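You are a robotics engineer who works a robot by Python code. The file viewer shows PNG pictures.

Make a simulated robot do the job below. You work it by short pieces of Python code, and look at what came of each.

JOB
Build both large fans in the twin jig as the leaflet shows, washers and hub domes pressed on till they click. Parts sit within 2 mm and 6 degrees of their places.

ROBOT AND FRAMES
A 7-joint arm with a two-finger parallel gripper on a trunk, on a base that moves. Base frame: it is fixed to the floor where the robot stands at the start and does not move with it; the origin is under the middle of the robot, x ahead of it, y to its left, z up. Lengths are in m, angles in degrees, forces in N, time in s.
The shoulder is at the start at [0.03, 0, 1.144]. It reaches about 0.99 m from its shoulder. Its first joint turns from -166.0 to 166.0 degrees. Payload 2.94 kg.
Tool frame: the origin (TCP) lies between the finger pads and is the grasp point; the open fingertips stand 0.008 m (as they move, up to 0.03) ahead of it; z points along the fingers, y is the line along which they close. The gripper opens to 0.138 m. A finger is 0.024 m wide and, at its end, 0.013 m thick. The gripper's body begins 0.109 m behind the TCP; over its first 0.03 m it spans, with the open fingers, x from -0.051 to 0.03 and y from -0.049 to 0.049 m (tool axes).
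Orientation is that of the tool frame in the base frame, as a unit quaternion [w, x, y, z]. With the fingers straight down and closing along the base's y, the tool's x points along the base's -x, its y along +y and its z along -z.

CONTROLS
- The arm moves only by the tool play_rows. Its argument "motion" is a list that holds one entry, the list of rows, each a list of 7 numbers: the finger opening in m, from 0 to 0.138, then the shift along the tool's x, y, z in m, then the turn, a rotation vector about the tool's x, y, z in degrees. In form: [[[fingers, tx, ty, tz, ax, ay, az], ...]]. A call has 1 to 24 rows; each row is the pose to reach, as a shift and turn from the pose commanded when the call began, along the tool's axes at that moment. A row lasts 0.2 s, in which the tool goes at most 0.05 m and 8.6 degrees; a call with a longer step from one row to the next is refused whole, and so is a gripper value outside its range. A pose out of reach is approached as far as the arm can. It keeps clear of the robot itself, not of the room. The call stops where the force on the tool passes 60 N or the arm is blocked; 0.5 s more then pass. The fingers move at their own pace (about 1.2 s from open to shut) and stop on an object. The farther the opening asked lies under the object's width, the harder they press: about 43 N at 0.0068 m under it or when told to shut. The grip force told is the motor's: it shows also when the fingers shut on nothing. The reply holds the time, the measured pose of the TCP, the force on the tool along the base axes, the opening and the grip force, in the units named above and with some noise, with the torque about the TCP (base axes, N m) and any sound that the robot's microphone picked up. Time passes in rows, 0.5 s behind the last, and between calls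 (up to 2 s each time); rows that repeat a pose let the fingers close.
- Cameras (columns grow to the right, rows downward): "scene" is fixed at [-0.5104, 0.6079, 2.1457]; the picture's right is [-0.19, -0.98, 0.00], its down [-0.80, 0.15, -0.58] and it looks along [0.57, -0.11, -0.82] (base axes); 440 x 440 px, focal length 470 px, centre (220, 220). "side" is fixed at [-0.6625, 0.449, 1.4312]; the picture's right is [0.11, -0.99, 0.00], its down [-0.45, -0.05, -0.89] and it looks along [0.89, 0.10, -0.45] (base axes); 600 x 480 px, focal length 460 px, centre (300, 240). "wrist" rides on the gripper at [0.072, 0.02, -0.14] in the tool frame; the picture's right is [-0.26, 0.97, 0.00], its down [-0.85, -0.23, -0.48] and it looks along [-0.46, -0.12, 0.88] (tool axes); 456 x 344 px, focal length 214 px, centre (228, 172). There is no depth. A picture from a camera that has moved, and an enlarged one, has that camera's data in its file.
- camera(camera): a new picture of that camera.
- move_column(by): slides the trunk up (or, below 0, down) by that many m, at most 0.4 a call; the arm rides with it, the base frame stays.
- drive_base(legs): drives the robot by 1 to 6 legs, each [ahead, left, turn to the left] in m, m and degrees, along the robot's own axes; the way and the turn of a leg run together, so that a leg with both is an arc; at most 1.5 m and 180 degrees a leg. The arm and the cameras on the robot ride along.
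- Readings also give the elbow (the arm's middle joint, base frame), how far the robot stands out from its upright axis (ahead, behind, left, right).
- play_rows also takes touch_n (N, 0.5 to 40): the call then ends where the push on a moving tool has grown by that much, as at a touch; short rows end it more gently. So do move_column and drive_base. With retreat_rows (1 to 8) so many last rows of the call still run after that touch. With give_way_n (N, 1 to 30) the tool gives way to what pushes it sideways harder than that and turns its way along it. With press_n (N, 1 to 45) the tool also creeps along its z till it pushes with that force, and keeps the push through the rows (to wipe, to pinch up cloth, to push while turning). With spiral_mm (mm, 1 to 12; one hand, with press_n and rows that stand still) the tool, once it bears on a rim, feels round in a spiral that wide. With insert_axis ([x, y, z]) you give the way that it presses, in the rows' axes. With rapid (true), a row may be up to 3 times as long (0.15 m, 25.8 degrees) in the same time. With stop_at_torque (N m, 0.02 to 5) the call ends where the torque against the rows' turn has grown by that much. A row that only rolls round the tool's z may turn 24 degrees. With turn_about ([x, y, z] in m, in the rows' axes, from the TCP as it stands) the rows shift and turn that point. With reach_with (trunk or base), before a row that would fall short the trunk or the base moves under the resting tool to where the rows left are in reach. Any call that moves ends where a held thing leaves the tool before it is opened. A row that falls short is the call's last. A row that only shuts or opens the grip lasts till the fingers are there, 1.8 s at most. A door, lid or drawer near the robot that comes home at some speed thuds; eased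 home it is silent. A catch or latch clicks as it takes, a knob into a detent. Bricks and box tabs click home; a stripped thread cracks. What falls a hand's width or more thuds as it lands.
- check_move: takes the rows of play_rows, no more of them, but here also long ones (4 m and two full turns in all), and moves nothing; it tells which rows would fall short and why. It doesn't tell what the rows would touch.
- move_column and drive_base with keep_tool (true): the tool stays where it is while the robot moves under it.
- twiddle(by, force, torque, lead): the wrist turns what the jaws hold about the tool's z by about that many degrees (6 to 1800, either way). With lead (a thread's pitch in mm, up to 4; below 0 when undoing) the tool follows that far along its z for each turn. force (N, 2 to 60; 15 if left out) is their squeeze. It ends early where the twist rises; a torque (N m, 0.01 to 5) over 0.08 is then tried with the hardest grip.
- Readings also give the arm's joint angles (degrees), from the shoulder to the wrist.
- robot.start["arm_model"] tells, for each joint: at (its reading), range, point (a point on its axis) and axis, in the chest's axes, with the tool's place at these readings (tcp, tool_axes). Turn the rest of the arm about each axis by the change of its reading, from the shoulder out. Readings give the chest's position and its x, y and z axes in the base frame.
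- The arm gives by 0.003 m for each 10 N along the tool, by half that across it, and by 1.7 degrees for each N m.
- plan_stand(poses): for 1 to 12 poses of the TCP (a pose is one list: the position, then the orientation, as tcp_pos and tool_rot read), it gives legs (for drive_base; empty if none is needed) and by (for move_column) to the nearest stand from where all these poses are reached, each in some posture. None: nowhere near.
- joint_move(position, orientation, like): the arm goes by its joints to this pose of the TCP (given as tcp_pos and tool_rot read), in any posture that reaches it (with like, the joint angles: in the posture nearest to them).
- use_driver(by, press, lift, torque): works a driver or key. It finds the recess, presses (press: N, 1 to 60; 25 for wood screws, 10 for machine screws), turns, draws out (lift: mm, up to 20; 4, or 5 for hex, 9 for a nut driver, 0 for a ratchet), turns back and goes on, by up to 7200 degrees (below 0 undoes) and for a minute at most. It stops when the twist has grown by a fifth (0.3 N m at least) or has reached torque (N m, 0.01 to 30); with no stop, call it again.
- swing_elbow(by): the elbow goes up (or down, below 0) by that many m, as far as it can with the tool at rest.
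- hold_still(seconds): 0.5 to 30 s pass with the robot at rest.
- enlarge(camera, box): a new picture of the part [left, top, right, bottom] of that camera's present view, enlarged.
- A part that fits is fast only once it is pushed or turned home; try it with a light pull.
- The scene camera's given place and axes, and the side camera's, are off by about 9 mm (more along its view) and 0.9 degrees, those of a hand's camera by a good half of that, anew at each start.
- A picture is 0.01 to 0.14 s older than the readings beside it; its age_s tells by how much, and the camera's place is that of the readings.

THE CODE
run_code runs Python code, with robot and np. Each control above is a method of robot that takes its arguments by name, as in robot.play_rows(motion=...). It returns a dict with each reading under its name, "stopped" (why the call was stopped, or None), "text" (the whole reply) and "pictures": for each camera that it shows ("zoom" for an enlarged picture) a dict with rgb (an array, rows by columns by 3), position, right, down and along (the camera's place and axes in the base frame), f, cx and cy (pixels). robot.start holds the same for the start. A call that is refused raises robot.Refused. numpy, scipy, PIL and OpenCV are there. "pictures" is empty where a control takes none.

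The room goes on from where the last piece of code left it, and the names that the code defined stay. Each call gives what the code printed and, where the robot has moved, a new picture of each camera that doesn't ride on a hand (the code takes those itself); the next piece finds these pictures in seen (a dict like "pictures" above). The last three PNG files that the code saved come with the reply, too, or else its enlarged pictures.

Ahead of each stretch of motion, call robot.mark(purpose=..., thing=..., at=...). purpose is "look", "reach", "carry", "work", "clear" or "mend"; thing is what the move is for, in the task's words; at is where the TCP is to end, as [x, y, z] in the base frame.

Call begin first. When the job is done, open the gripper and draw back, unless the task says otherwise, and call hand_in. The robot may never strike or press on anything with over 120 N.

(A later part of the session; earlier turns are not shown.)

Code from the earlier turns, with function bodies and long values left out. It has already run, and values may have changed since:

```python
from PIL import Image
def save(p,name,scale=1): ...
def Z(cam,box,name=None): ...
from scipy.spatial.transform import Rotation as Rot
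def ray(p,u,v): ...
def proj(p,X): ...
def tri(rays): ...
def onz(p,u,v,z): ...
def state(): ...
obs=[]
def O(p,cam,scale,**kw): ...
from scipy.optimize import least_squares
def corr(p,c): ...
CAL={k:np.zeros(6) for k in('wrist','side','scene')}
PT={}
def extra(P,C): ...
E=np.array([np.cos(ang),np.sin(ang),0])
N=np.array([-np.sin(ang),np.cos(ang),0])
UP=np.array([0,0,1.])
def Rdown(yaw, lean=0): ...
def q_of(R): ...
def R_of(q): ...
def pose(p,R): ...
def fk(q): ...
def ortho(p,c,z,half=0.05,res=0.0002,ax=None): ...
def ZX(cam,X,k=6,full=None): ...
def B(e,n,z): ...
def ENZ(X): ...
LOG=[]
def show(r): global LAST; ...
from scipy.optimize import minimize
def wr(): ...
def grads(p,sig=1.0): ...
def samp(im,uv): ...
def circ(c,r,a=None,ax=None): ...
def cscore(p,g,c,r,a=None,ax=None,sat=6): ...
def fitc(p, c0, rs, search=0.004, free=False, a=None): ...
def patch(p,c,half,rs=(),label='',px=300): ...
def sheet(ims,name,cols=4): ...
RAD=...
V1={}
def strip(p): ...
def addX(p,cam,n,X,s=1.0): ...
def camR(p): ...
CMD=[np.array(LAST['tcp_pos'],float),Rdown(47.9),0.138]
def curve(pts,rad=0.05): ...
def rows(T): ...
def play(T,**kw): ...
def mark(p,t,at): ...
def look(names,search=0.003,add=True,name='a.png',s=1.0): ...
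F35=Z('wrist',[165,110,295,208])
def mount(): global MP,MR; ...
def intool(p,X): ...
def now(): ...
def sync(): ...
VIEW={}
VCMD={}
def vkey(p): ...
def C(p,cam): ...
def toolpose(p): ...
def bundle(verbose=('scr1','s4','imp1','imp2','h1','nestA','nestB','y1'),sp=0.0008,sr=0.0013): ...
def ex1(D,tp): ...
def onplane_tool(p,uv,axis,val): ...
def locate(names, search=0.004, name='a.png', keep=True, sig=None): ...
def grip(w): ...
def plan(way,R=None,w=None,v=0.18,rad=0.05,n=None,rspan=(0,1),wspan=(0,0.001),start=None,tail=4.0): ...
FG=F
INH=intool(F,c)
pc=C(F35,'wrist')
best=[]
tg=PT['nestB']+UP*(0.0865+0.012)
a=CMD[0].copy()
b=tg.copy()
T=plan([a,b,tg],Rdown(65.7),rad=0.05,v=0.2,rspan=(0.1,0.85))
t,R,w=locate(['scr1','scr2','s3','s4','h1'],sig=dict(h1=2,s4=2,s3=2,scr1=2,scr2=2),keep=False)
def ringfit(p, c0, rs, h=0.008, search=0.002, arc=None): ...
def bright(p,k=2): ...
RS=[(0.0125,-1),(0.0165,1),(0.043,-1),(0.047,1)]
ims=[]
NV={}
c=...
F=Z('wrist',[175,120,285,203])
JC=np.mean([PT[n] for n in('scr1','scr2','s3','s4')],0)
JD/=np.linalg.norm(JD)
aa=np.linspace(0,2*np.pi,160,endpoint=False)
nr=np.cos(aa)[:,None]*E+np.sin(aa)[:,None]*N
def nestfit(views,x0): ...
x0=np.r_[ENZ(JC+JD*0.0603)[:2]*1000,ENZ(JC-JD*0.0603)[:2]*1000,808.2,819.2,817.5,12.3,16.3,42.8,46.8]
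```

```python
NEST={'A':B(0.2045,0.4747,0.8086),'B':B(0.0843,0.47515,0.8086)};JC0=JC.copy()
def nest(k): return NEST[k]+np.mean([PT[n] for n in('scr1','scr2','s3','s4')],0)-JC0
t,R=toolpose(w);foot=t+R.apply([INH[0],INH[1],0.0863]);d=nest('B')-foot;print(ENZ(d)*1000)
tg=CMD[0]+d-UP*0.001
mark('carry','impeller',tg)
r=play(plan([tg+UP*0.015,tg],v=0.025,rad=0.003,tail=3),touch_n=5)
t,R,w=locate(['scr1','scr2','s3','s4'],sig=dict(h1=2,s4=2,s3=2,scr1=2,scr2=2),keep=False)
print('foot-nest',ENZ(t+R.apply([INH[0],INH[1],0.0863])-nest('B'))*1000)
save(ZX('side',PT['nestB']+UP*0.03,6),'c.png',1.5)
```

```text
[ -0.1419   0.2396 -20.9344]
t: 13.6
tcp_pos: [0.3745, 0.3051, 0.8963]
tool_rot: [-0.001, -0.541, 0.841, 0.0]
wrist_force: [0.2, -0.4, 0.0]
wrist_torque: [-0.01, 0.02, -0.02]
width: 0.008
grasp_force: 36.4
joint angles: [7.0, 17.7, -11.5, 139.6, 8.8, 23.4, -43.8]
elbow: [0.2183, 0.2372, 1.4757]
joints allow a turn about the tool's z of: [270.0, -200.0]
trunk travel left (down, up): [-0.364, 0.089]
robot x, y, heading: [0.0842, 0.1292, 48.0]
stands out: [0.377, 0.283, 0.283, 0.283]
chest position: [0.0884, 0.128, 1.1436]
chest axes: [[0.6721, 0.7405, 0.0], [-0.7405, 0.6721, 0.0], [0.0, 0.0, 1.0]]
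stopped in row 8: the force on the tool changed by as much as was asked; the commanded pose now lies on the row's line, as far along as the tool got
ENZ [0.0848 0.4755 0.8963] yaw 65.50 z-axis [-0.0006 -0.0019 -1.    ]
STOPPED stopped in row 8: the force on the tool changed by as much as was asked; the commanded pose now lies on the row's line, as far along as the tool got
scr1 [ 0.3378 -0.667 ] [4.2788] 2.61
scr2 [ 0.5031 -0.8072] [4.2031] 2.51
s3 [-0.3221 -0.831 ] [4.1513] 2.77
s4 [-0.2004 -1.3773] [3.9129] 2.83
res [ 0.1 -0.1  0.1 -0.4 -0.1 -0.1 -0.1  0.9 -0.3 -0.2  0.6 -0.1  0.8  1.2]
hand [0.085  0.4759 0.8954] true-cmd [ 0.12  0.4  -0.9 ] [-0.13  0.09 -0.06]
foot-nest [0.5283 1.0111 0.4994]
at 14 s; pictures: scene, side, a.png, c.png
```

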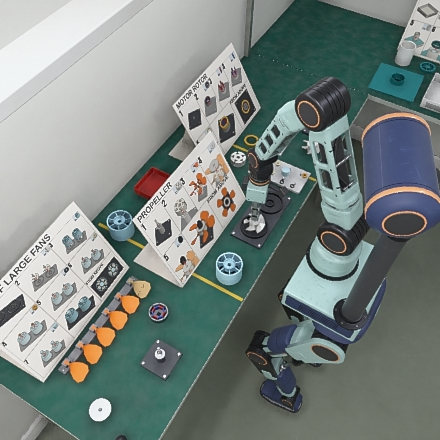

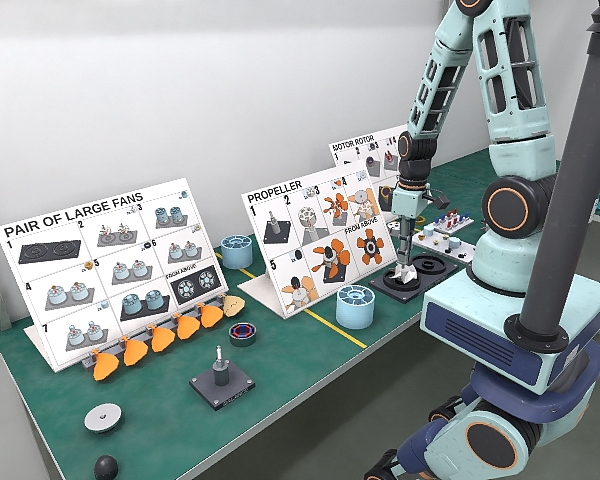

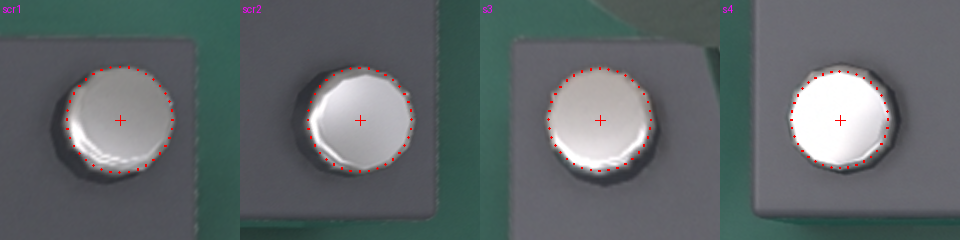

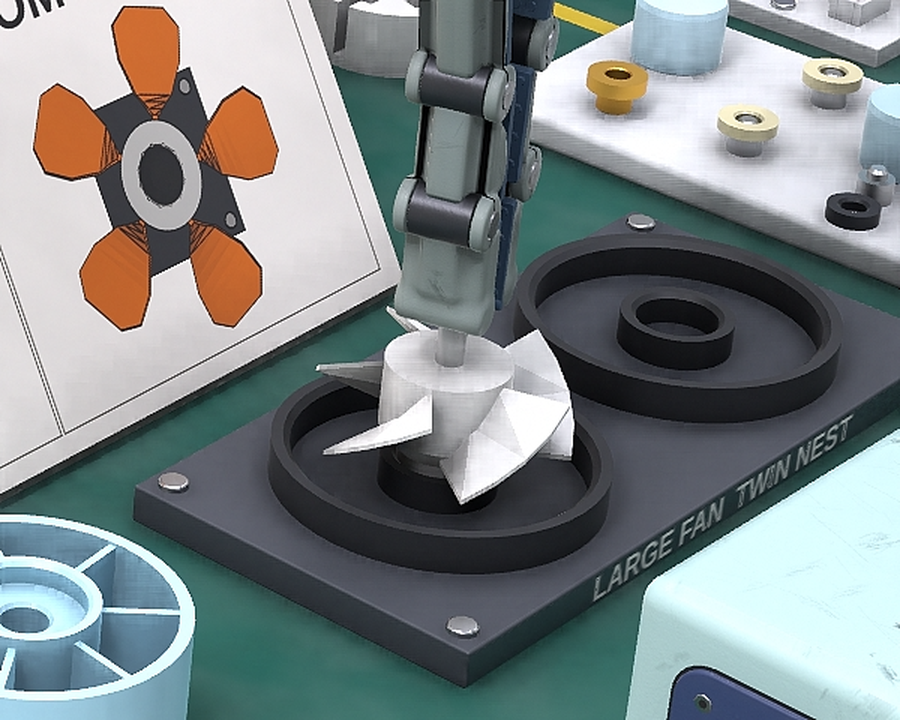

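```python
import re
CMD[0]=np.r_[tg[:2],0.8958]
def play(T,**kw):
    r=robot.play_rows(motion=rows(T),**kw)
    global LAST
    LAST=r;LOG.append({k:v for k,v in r.items() if k!='pictures'})
    print(' | '.join(l for l in r['text'].split('\n') if not l.startswith(('elbow','joints allow','trunk travel','robot x','stands out','chest axes','tool_rot'))))
    if r['stopped'] or 'press_n' in kw or 'give_way_n' in kw:
        m=re.search(r'row (\d+)',str(r['stopped']));X=np.array(r['tcp_pos'],float)
        if m and 'press_n' not in kw and 'give_way_n' not in kw:
            i=int(m.group(1))-1;a=CMD[0] if i==0 else T[i-1][0];b=T[i][0];dd=b-a
            CMD[:]=[a+dd*((X-a)@dd)/(dd@dd) if dd@dd>1e-12 else X,T[i][1],T[i][2]]
        else: CMD[:]=[X,T[-1][1],T[-1][2]]
    else: CMD[:]=list(T[-1])
    print('ENZ',ENZ(r['tcp_pos']),'meas-cmd',np.round(ENZ(np.array(r['tcp_pos'])-CMD[0])*1000,1))
    return r
def at_z(p,z): return np.r_[p[:2],z]
mark('clear','impeller',at_z(CMD[0],0.95))
r=grip(0.024)
PT['shaftB']=nest('B')+UP*0.0792;RAD['shaftB']=RAD['shaftA']=[0.0025];RAD['imp2']=[0.0025]
t,R,w=locate(['scr1','scr2','s3','s4'],sig=dict(s4=3,s3=2,scr1=2,scr2=2),keep=False)
Ls=look(['shaftB'],0.003,False,'b.png')
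tg=PT['imp2']+UP*0.017
T=plan([at_z(CMD[0],0.96),at_z(tg,0.96),tg],Rdown(63),w=0.028,rad=[(0.03,0.08),(0.08,0.04)],v=0.23)
print(len(T),robot.check_move(motion=rows(T))['text'])
mark('reach','impeller',tg);r=play(T)
RAD.update(r1=[0.0041],r3=[0.0041],r4=[0.0041],m1=[0.0035])
w=wr();save(w,'c.png',2)
L=look(['imp2','bushB','dome2','r1','scr2','wash2'],0.004,False)
```

```text
t: 14.2 | tcp_pos: [0.3745, 0.3051, 0.8963] | wrist_force: [-0.5, 0.4, 0.0] | mean force: [-0.3, 0.05, -0.07] | wrist_torque: [-0.02, -0.01, -0.02] | width: 0.0235 | grasp_force: 0.1 | joint angles: [7.0, 17.7, -11.5, 139.6, 8.8, 23.4, -43.8] | chest position: [0.0884, 0.128, 1.1436]
ENZ [0.0848 0.4755 0.8963] meas-cmd [ 0.1 -0.4  0.5]
scr1 [0.042  0.0894] [4.2634] 2.59
scr2 [0.1306 0.1076] [4.1976] 2.55
s3 [ 0.3829 -1.5294] [3.8118] 0.75
s4 [-0.0124 -0.2147] [3.9043] 2.83
res [ 0.2 -0.6  0.3 -0.5 -0.1  2.6 -0.7  0.1 -0.6  0.1  1.1 -0.   1.   0.8]
hand [0.0848 0.476  0.8958] true-cmd [ 0.07  0.11 -0.01] [-0.11  0.12 -0.09]
shaftB [0.2723 1.3544] [2.539] 1.99
15 every row is in reach
t: 17.4 | tcp_pos: [0.699, 0.0013, 0.8933] | wrist_force: [0.0, 0.2, -0.3] | wrist_torque: [-0.01, 0.06, 0.02] | width: 0.0276 | grasp_force: 0.0 | joint angles: [51.2, 53.0, -18.2, 73.9, 17.4, 55.7, -87.5] | chest position: [0.0881, 0.1285, 1.1445]
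ENZ [0.529  0.4569 0.8933] meas-cmd [-0.5 -0.3  0.1]
imp2 [ 1.3389 -0.0053] [2.5056] 1.64
bushB [ 0.0734 -0.2641] [9.9664 4.2847] 4.62
dome2 [0.0398 0.1419] [14.8502] 1.84
r1 [-0.2234 -0.5077] [4.1195] 2.67
scr2 [-4. -4.] [4.1] 0.0
wash2 [-0.4347  0.5119] [9.8323] 1.81
at 17 s; pictures: scene, side, b.png, c.png, a.png
```

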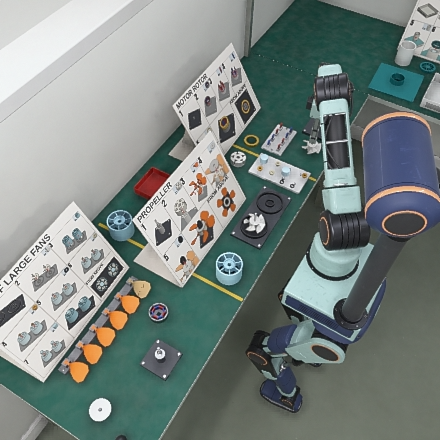

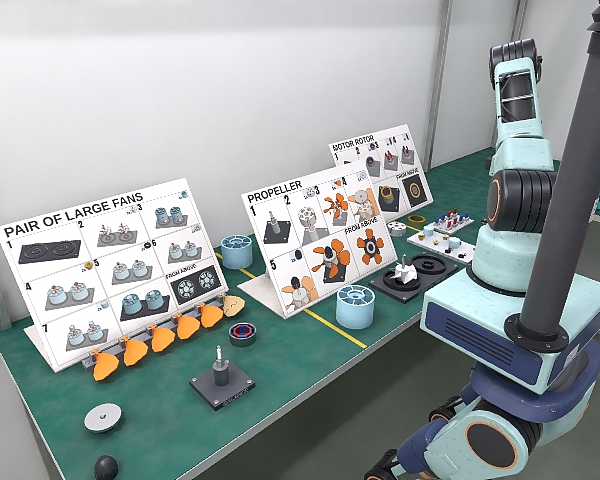

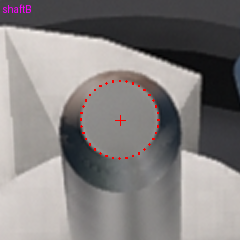

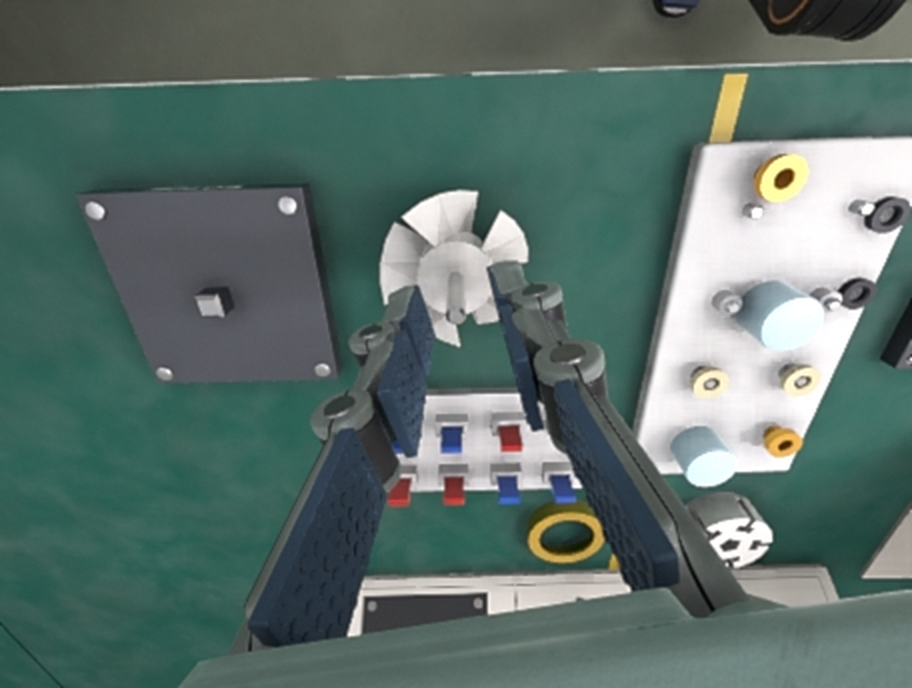

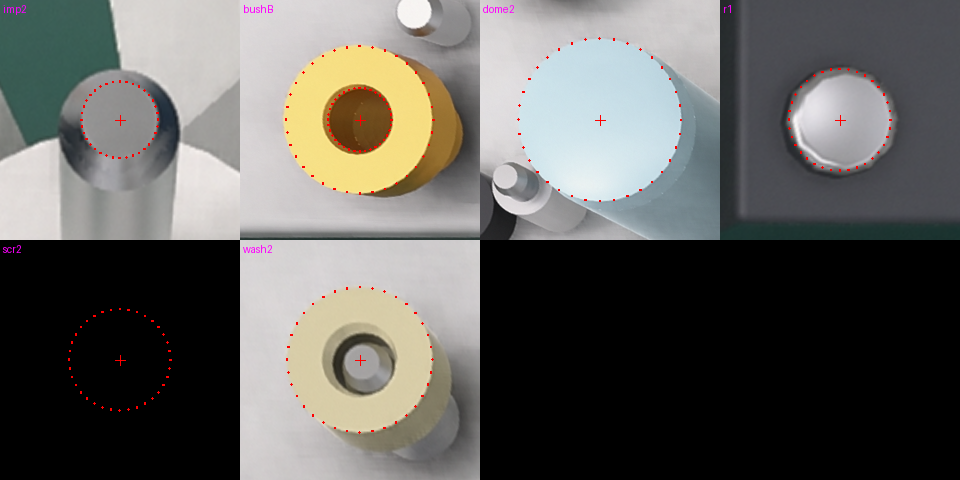

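```python
RAD.update(bushA=[0.0099],bushB=[0.0099],dome1=[0.0148],dome2=[0.0148])
L=look(['imp2','bushB','bushA','dome1','dome2','r1','r3','r4','wash1','wash2'],0.003,True,s=1.5)
VCMD[vkey(w)]=(CMD[0].copy(),CMD[1])
ims=[]
for cam in('side','scene'):
    p0=ZX(cam,PT['shaftB']-UP*0.02);p=C(p0,cam);c,rs,sc=fitc(p,PT['shaftB'],[0.0025],0.004,True);print(cam,ENZ(c-PT['shaftB'])*1000,rs,sc);ims.append(patch(p,c,0.008,rs,cam))
    addX(p0,cam,'shaftB',c,0.7)
    h0=nest('B')+UP*0.039;c,rs,sc=fitc(p,h0,[0.0181],0.004,True);print(cam,'hub',ENZ(c-h0)*1000,rs,sc);ims.append(patch(p,c,0.025,rs,cam))
sheet(ims,'b.png')
bundle(['imp2','shaftB','bushA','bushB','dome1','dome2','wash1','wash2','sp1','sp2','s4'])
print(ENZ(nest('B')),intool(w,PT['imp2'])*1000)
save(Z('wrist',[320,65,456,170]),'c.png',2.5)
```

```text
imp2 [ 1.337  -0.0026] [2.5089] 1.65
bushB [-0.1857 -0.1888] [10.0445] 2.39
bushA [-0.2931  0.6869] [10.0462] 2.24
dome1 [0.0412 0.4048] [14.8783] 2.59
dome2 [0.0346 0.1433] [14.8521] 1.84
r1 [-0.2217 -0.5082] [4.1198] 2.7
r3 [ 0.3569 -0.1162] [4.2872] 2.54
r4 [ 0.4882 -0.6001] [4.2633] 2.56
wash1 [-1.0735  0.5335] [9.8386] 1.92
wash2 [-0.4307  0.5137] [9.8331] 1.84
side [-2.3332 -0.9835  0.    ] [(np.float64(0.0021195300050115247), 0)] 2.75851825941714
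side hub [1.8351 1.698  0.    ] [(np.float64(0.01800718266396812), 0)] 2.3735762156323585
scene [0.6391 0.7262 0.    ] [(np.float64(0.0024838990190181706), 0)] 2.7066766636462543
scene hub [0.6427 0.7868 0.    ] [(np.float64(0.017997754150027002), 0)] 2.381158617093882
wrist [-10.5068   2.3798   3.912   -2.0731   0.4631   8.8364] [1.38 1.22 1.17 0.3  0.44 1.1 ]
bushA [0.3278 0.5786 0.8215] [0.73 0.65 1.11]
bushB [0.3819 0.4195 0.8215] [0.73 0.66 1.11]
dome1 [0.3772 0.5865 0.8322] [0.75 0.7  1.11]
dome2 [0.362  0.4881 0.8322] [0.71 0.65 1.1 ]
imp2 [0.5306 0.4574 0.8759] [0.81 0.76 1.11]
s4 [0.0272 0.4253 0.8103] [0.58 0.5  1.04]
shaftB [0.0867 0.4768 0.8851] [1.06 0.57 1.22]
sp1 [0.3165 0.4813 0.8135] [0.88 0.68 1.19]
sp2 [0.3184 0.4398 0.8135] [0.86 0.68 1.18]
wash1 [0.3333 0.5315 0.8204] [0.71 0.65 1.11]
wash2 [0.3853 0.5316 0.8204] [0.74 0.69 1.11]
view 1 true-cmd [ 0.73 -0.43 -0.24] [-0.01 -0.04 -0.08] corr [-0.7 -0.2  0.3 -0.4  0.5  0.7]
view 2 true-cmd [ 2.02 -1.8  -2.54] [-0.   -0.12  0.06] corr [ 0.4  0.7  0.5 -0.5 -0.9  0.3]
view 3 true-cmd [ 0.71  0.64 -2.76] [-0.04 -0.13  0.06] corr [-0.2 -0.3 -0.   0.5  0.1 -0.5]
view 4 true-cmd [ 0.65  0.33 -1.13] [ 0.09 -0.03  0.07] corr [-0.   0.  -0.1 -0.2  0.1  0.1]
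view 5 true-cmd [-0.21 -1.03  0.08] [-0.16  0.12 -0.09] corr [-0.  -0.  -0.2  0.3 -0.  -0.4]
view 6 true-cmd [-0.55 -0.58 -0.48] [-0.12 -0.2  -0.17] corr [ 0.1 -0.1 -0.5  0.2 -0.1  0.3]
bad []
[0.0845 0.4751 0.8087] [-0.2793 -1.7405 16.7916]
at 17 s; pictures: a.png, b.png, c.png
```

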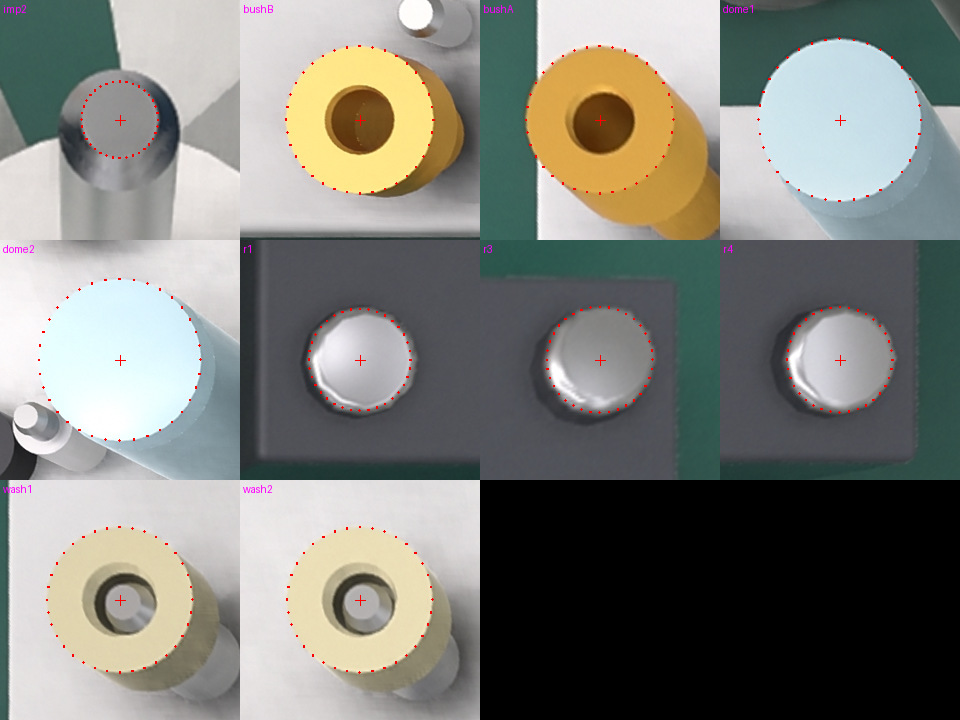

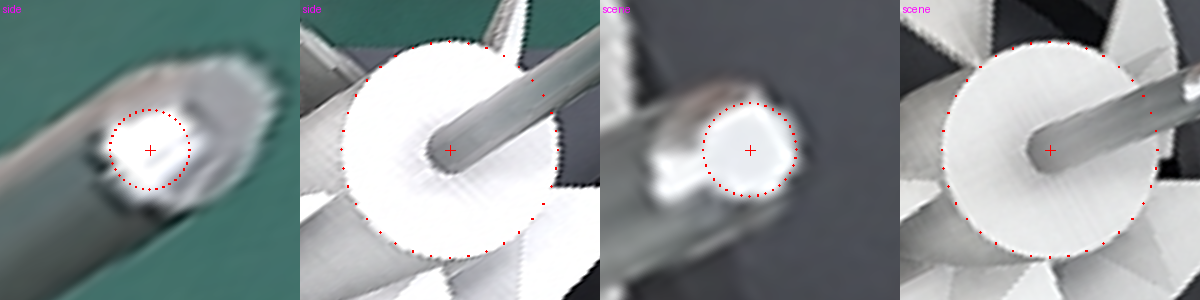

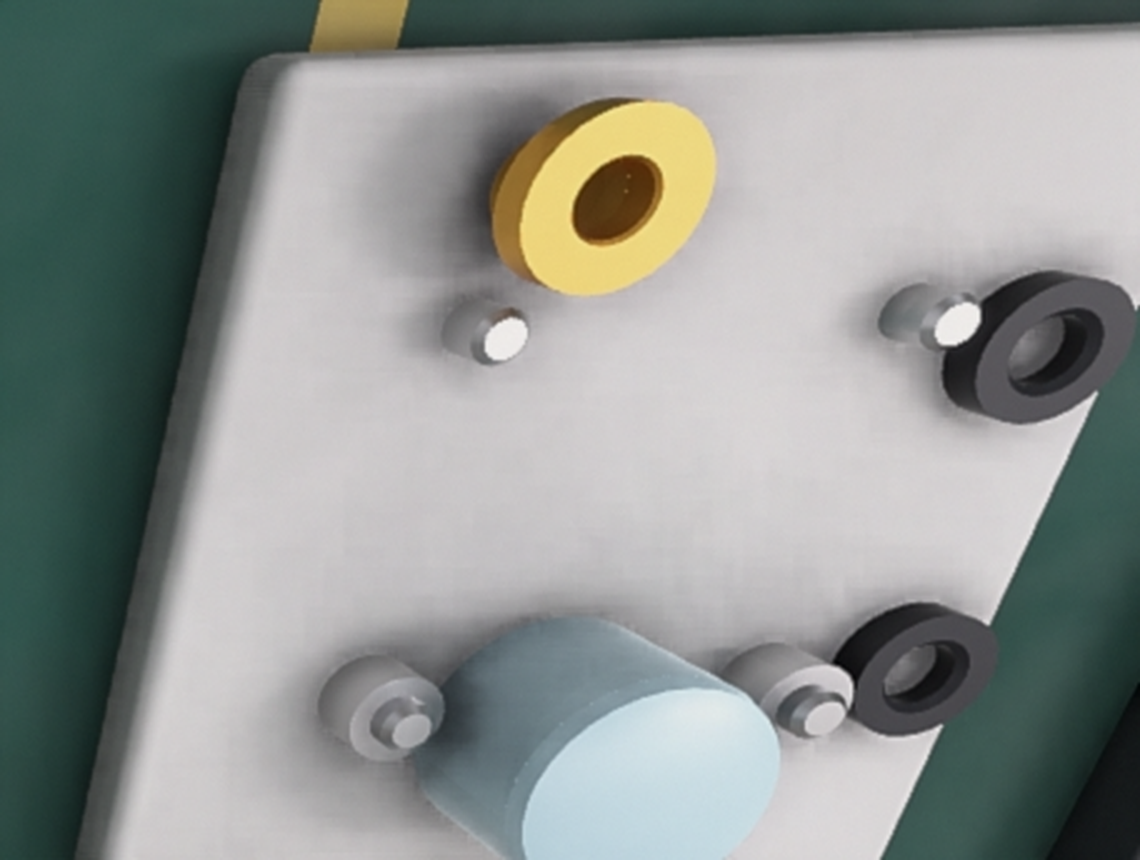

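```python
obs[:]=[o for o in obs if o['n']!='shaftB'];PT['shaftB']=nest('B')+B(-0.0001,0.0005,0.0804)
TRAY=Z('wrist',[320,65,456,170]);TRAY2=Z('wrist',[320,160,440,250])
t,R=toolpose(w);tg=PT['imp2']+UP*0.007;off=(t-CMD[0])*0.6
mark('reach','impeller',tg)
T=plan([tg-off],v=0.04);T+=[(T[-1][0],T[-1][1],0.003)]
r=play(T)
t,R,w=locate(['bushB','bushA','dome1','dome2','r3','r4','wash1','wash2'],sig=dict(r3=3,r4=3),keep=False)
FG=Z('wrist',[175,120,285,203]);save(FG,'b.png',2)
c,rs,sc=fitc(C(FG,'wrist'),PT['imp2'],[0.0025],0.003,True);INH=intool(FG,c);print(INH*1000,intool(FG,PT['imp2'])*1000,rs,sc)
h0=PT['imp2']-UP*0.0402;c,rs,sc=fitc(C(FG,'wrist'),h0,[0.018],0.003,False,np.radians(np.linspace(190,370,90)));HUB=intool(FG,c);print(HUB*1000,sc)
```

```text
t: 19.1 | tcp_pos: [0.7, -0.0003, 0.8832] | wrist_force: [-1.0, -0.2, -0.1] | wrist_torque: [-0.01, -0.03, -0.01] | width: 0.008 | grasp_force: 36.7 | joint angles: [51.6, 54.2, -17.9, 73.5, 17.6, 54.9, -87.6] | chest position: [0.0882, 0.1284, 1.1445]
ENZ [0.5308 0.4564 0.8832] meas-cmd [-0.2 -1.3  0. ]
bushB [-0.7923  0.5876] [10.0685] 2.39
bushA [-1.4122  1.815 ] [10.0869] 2.26
dome1 [-1.0758  1.6685] [14.9435] 2.64
dome2 [-1.01    1.0163] [14.8958] 1.87
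r3 [0.4789 0.986 ] [4.2931] 2.54
r4 [0.3879 0.6606] [4.2761] 2.5
wash1 [-1.4335  1.4036] [9.8483] 1.96
wash2 [-0.9494  1.3494] [9.848] 1.85
res [ 0.2  0.4  0.1 -0.6 -0.   0.2  0.4  0.2 -0.1  0.1 -0.2 -0.  -0.7 -0.3 -0.  -0.3  0.8 -0.7 -0.3  0.1 -0.8  0.7]
hand [0.5307 0.4563 0.8808] true-cmd [-0.28 -1.45 -2.42] [-0.14 -0.14 -0.17]
[-1.1421 -0.0088  4.8663] [-1.0928 -0.2017  4.8668] [(np.float64(0.0025040617609220278), 0)] 1.9853855229706823
[-1.048  -0.0851 45.0669] 1.1560828168688195
at 19 s; pictures: scene, side, a.png, b.png
```

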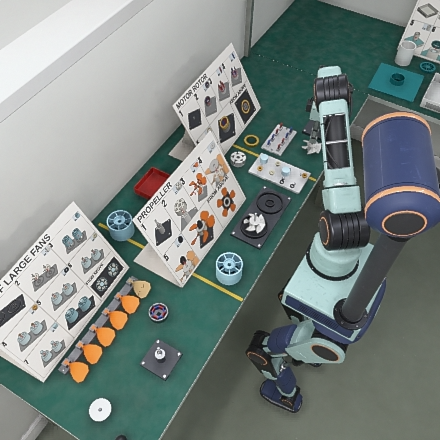

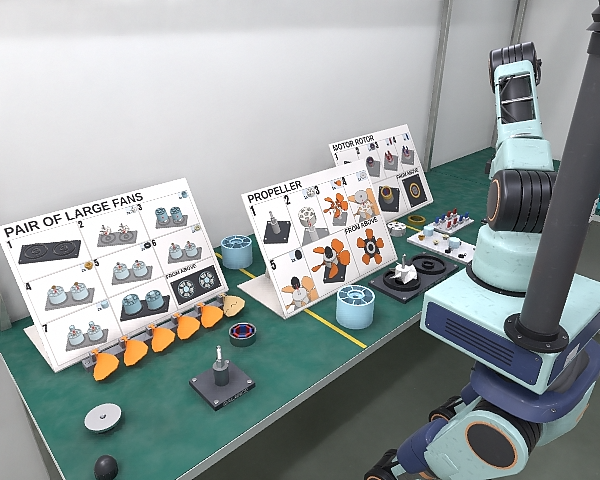

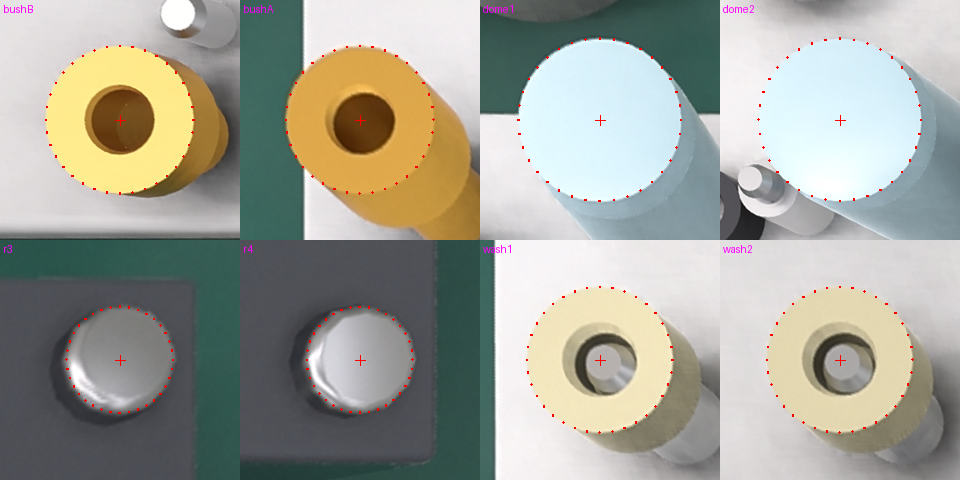

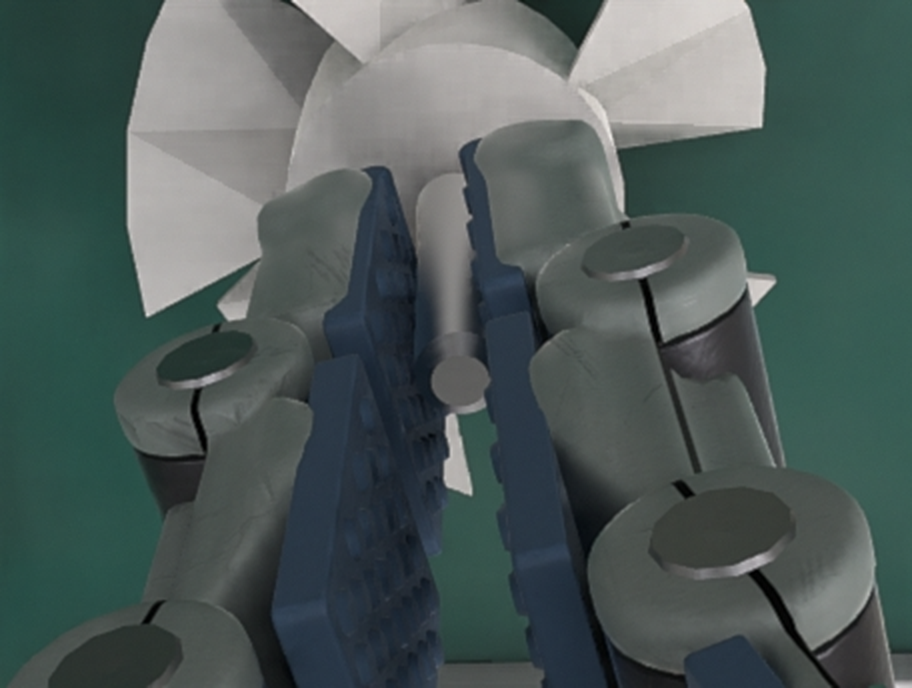

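```python
Rp=Rdown(35.5);FOOT=np.array([-1.0e-3,-0.1e-3,INH[2]+0.0804])
tg=nest('A')+UP*0.018-Rp.apply(FOOT)
T=plan([at_z(CMD[0],0.945),at_z(tg,0.945),tg],Rp,rad=[(0.04,0.06),(0.06,0.03)],v=0.2,rspan=(0.1,0.85))
mark('carry','impeller',tg);r=play(T)
SG=dict(s4=3,s3=2,scr1=2,scr2=2)
t,R,w=locate(['scr1','scr2','s3','s4','shaftB','wash1','bushA','dome2'],sig=dict(SG,shaftB=3),keep=False)
print('foot-nest',ENZ(t+R.apply(FOOT)-nest('A'))*1000)
F=Z('wrist',[175,120,285,203]);Image.fromarray(np.hstack([FG['rgb'],F['rgb']]).astype(np.uint8)).save('b.png')
save(ZX('side',PT['nestA']+UP*0.03,6),'c.png',1.5)
```

```text
t: 22.1 | tcp_pos: [0.4647, 0.2248, 0.9118] | wrist_force: [0.6, 0.7, -0.5] | wrist_torque: [-0.01, 0.0, -0.01] | width: 0.008 | grasp_force: 36.4 | joint angles: [13.8, 22.4, -25.1, 129.4, 18.3, 31.4, -40.5] | chest position: [0.0882, 0.1284, 1.1441]
ENZ [0.2056 0.4735 0.9118] meas-cmd [ 1.2 -0.1 -0.2]
scr1 [ 0.9481 -1.8871] [3.5779] 0.62
scr2 [0.299  1.3561] [3.9509] 2.8
s3 [-0.4944  2.1085] [4.1461] 2.61
s4 [-4. -4.] [4.1] 0.0
shaftB [-0.1093  1.7424] [2.5478] 3.04
wash1 [0.9069 1.9596] [9.8204] 1.78
bushA [ 4.4746 -4.3421] [9.5219] 0.33
dome2 [0.7727 1.6786] [14.8483] 1.68
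res [ 5.   5.2 -0.9 -0.5  0.1 -1.3 -6.4 20.   0.8 -0.8 -0.7 -2.3 27.4  9.8 -1.5 -1.5 -1.3 -0.6 -0.6 -0.2 -2.1  0.3]
hand [0.2051 0.4734 0.9101] true-cmd [ 0.71 -0.27 -1.85] [ 0.28 -0.04 -0.12]
foot-nest [ 0.7768  0.1403 16.1591]
at 22 s; pictures: scene, side, a.png, b.png, c.png
```

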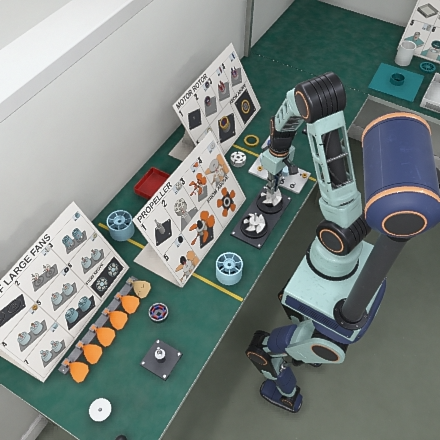

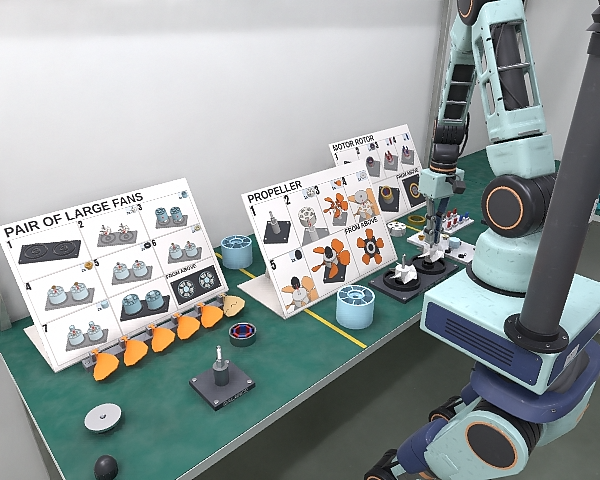

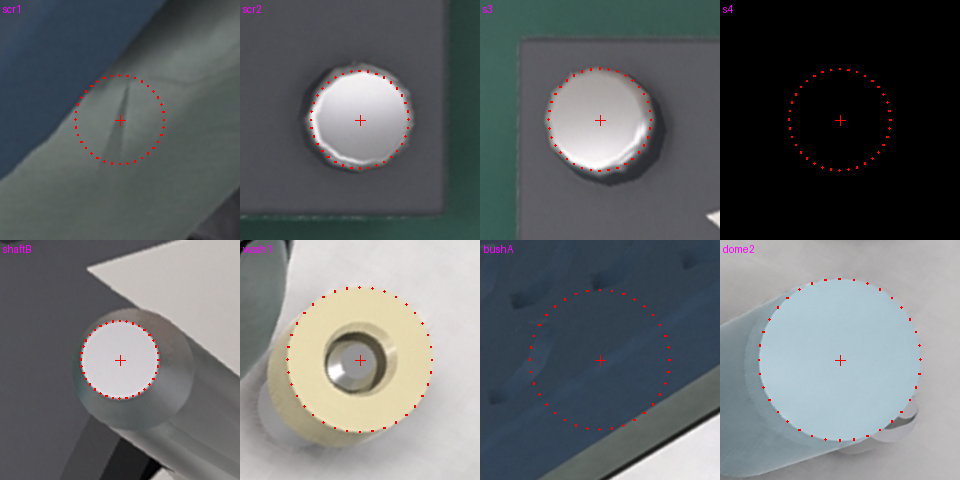

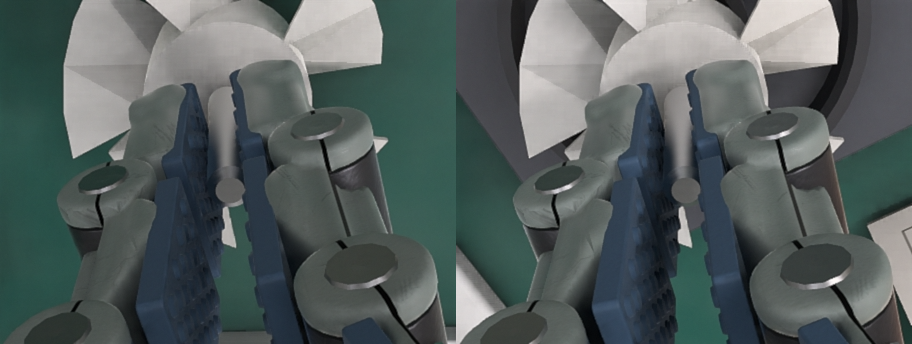

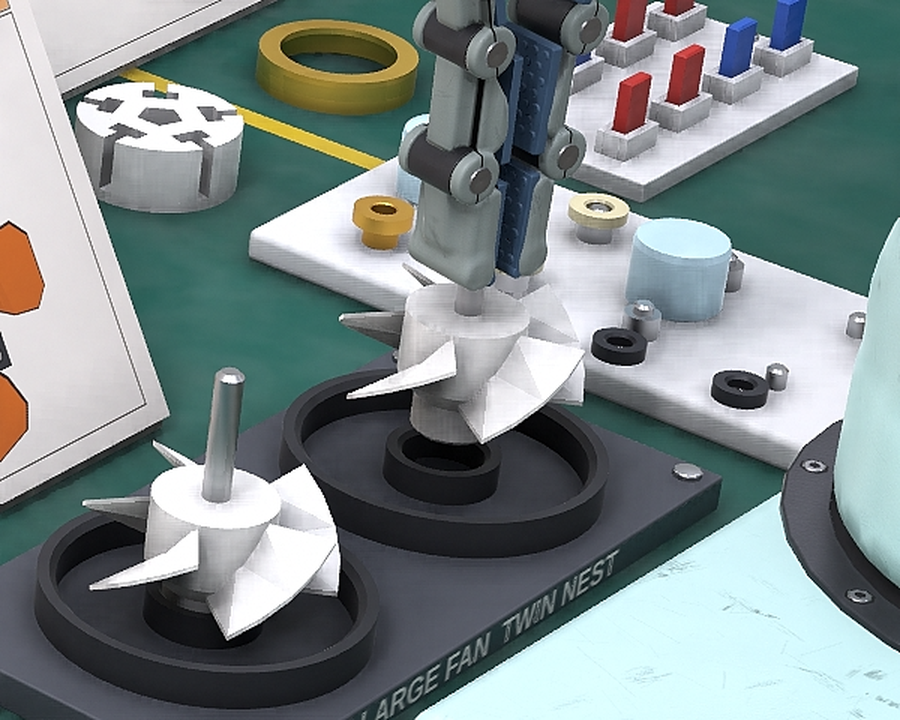

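```python
SG=dict(s4=2.5,s3=2.5,scr1=2.5,scr2=2.5,r1=3,r3=3,r4=3,h1=2,h2=2,shaftA=2,shaftB=2)
MARKS=['scr1','scr2','s3','s4','shaftB','wash1','wash2','bushA','bushB','dome1','dome2','h1','r1']
RAD['h1']=RAD['h2']=[0.0419,0.0382]
def locate(names=None,search=0.004,name='a.png',keep=False):
    w=wr();pc=C(w,'wrist');names=[n for n in (names or MARKS) if (PT[n]-pc['position'])@pc['along']>0 and np.all(proj(pc,PT[n])>4) and np.all(proj(pc,PT[n])<[452,310])]
    L={};ims=[]
    for n in names:
        ext=np.ptp(proj(pc,circ(PT[n],max(RAD[n])+search)),axis=0);k=float(np.clip(min(456/ext[0],344/ext[1])*0.85,1.01,6))
        p0=ZX('wrist',PT[n],k,w);p=C(p0,'wrist');c,rs,sc=fitc(p,PT[n],RAD[n],search,True)
        if sc/len(rs)>1.3 and abs(rs[0][0]-RAD[n][0])<0.0005: L[n]=(p0,c);ims.append(patch(p,c,max(RAD[n])*1.15+0.004,rs,n,160))
    sheet(ims,name,6);names=list(L);k=vkey(w)
    uv={n:proj(C(L[n][0],'wrist'),L[n][1]) for n in names};sg={n:SG.get(n,1.2) for n in names}
    f=lambda v:np.concatenate([(proj(corr(L[n][0],CAL['wrist']+v),PT[n])-uv[n])/sg[n] for n in names]+[v/np.array([0.001]*3+[0.0009]*3)])
    s=least_squares(f,np.zeros(6),x_scale=0.001,loss='soft_l1',f_scale=2)
    if keep:
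        for n in names: obs.append(dict(p=strip(L[n][0]),cam='wrist',n=n,uv=uv[n],s=sg[n]))
    VIEW[k]=s.x;VCMD[k]=(CMD[0].copy(),CMD[1]);t,R=toolpose(w)
    print(names,'res',np.round(s.fun,1));print('hand',ENZ(t),'true-cmd',np.round(ENZ(t-CMD[0])*1000,2),np.round(ENZ((R*CMD[1].inv()).as_rotvec(degrees=True)),2))
    return t,R,w
t,R,w=locate(keep=True)
d=nest('A')-(t+R.apply(FOOT));print('nest-foot',ENZ(d)*1000)
if np.linalg.norm(d[:2])<0.0015:
    tg=CMD[0]+d*[0.7,0.7,1]-UP*0.0015
    mark('carry','impeller',tg)
    r=play(plan([tg+UP*0.014,tg],v=0.022,rad=0.002,tail=3),touch_n=5)
    t,R,w=locate();print('foot-nest',ENZ(t+R.apply(FOOT)-nest('A'))*1000)
    save(ZX('side',PT['nestA']+UP*0.03,6),'c.png',1.5)
```

```text
['scr2', 's3', 'shaftB', 'wash1', 'wash2', 'bushB', 'dome2'] res [-0.2  0.5 -0.7 -0.2  0.4 -0.2 -0.  -0.4  0.4 -0.5  0.1  0.2 -0.5  0.3  0.4 -0.2 -0.3 -0.5 -1.6  0. ]
hand [0.2052 0.4731 0.9103] true-cmd [ 0.77 -0.55 -1.68] [ 0.19  0.05 -0.13]
nest-foot [ -0.6881   0.269  -16.3186]
t: 23.9 | tcp_pos: [0.4644, 0.2263, 0.8947] | wrist_force: [2.0, 0.4, -0.5] | wrist_torque: [0.02, -0.11, -0.02] | width: 0.008 | grasp_force: 36.6 | joint angles: [15.3, 24.5, -23.2, 130.0, 20.3, 28.5, -42.2] | chest position: [0.0883, 0.1284, 1.144]
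ENZ [0.2044 0.4745 0.8947] meas-cmd [0.5 0.6 0.6]
['scr2', 's3', 'shaftB', 'wash1', 'wash2', 'bushB', 'dome2'] res [ 0.1  0.6 -0.5  0.3  0.5 -0.3 -0.2 -0.1 -0.1 -0.3  0.7 -0.2 -0.7  0.2  0.2  0.   0.4  0.3 -1.6 -0.3]
hand [0.2038 0.4731 0.8938] true-cmd [-0.1  -0.73 -0.29] [ 0.19 -0.1  -0.1 ]
foot-nest [-0.4331 -0.2576 -0.1011]
at 24 s; pictures: scene, side, a.png, c.png
```

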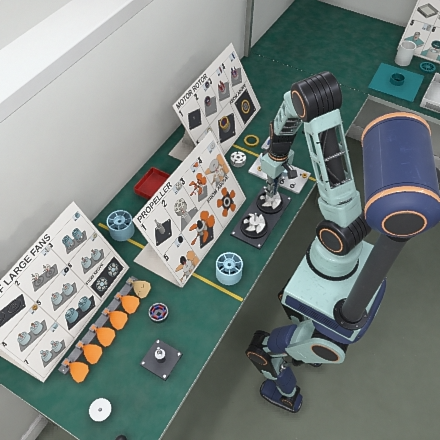

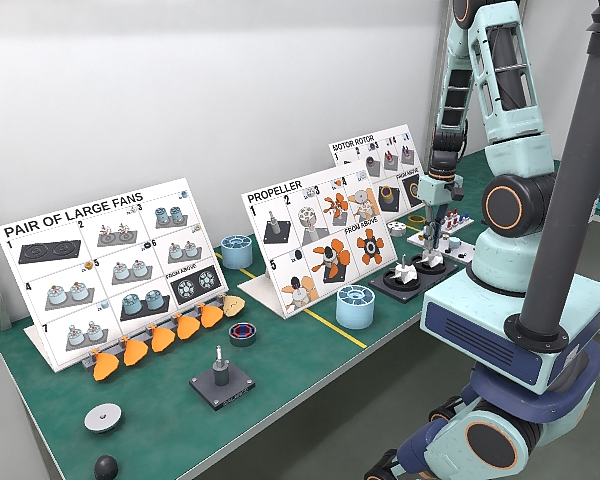

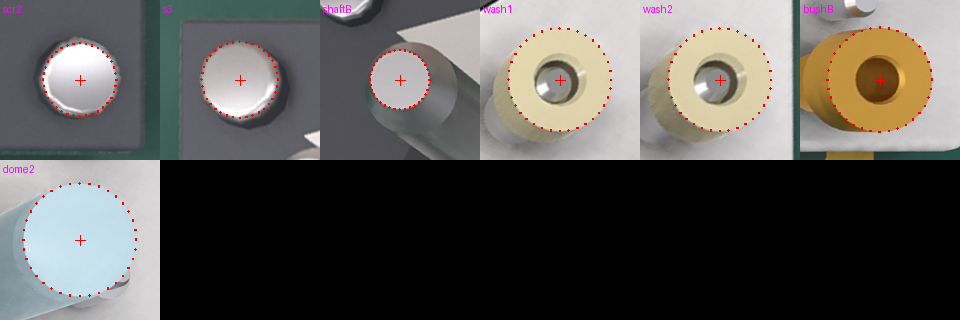

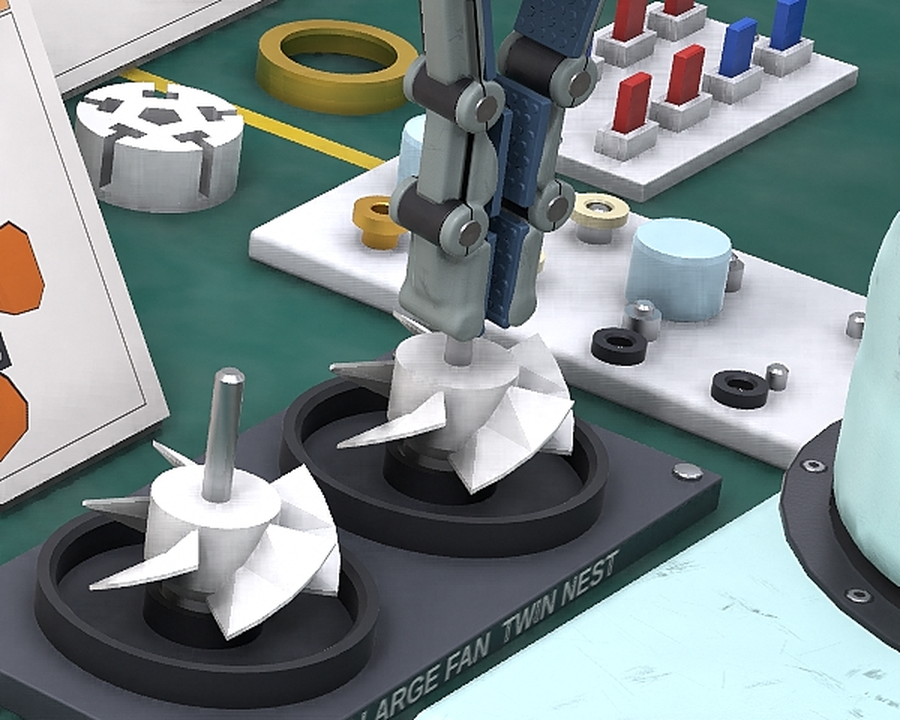

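```python
mark('clear','impeller',at_z(CMD[0],0.95))
r=grip(0.024)
PT['shaftA']=nest('A')+UP*0.0804
t,R,w=locate(keep=True)
Ls=look(['shaftA'],0.003,True,'b.png');PT['shaftA']=Ls['shaftA'][1]
tg=PT['h1']+UP*0.007
T=plan([at_z(CMD[0],0.955),at_z(tg,0.955),tg],Rdown(53.6),w=0.104,rad=[(0.03,0.06),(0.06,0.05)],v=0.22,wspan=(0.1,0.6))
print(len(T),robot.check_move(motion=rows(T))['text'])
mark('reach','housing',tg);r=play(T)
t,R,w=locate(['h1','s3','s4','scr1','shaftB'],keep=True);save(w,'b.png',2)
print(intool(w,PT['h1'])*1000)
save(ZX('side',PT['h1'],5),'c.png',1.5)
```

```text
t: 24.4 | tcp_pos: [0.464, 0.2264, 0.8946] | wrist_force: [0.4, -0.3, -0.8] | mean force: [0.5, 0.07, -0.27] | wrist_torque: [-0.02, 0.0, -0.01] | width: 0.0236 | grasp_force: 0.0 | joint angles: [15.2, 24.5, -23.2, 130.1, 20.3, 28.4, -42.2] | chest position: [0.0883, 0.1284, 1.1441]
ENZ [0.204  0.4743 0.8946] meas-cmd [0.1 0.4 0.5]
['scr2', 's3', 'shaftB', 'wash2', 'bushB', 'dome2'] res [-0.2  0.6 -0.8 -0.4  0.3 -0.7  0.3 -0.4  0.3  0.3 -0.6  0.4  0.  -0.  -1.  -0.6 -1.4 -0.4]
hand [0.2033 0.4729 0.8939] true-cmd [-0.65 -0.96 -0.27] [ 0.32 -0.14 -0.14]
shaftA [-0.5516  0.0402] [2.5078] 2.33
13 every row is in reach
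t: 27.4 | tcp_pos: [0.2165, 0.4237, 0.8692] | wrist_force: [0.8, 0.3, 0.3] | wrist_torque: [-0.01, -0.01, 0.03] | width: 0.1037 | grasp_force: 0.0 | joint angles: [-25.1, 21.4, -4.5, 142.4, 5.4, 16.5, 10.0] | chest position: [0.0883, 0.1285, 1.144]
ENZ [-0.1123  0.4624  0.8692] meas-cmd [ 0.1 -1.3  1.1]
['h1', 's4'] res [ 0.7  0.  -0.3 -0.1  0.1 -0.   0.   0.4 -0.2 -0.5]
hand [-0.113   0.4618  0.8673] true-cmd [-0.64 -1.86 -0.86] [-0.09 -0.1   0.01]
[-1.8178 -0.7653  6.1417]
at 27 s; pictures: scene, side, a.png, b.png, c.png
```

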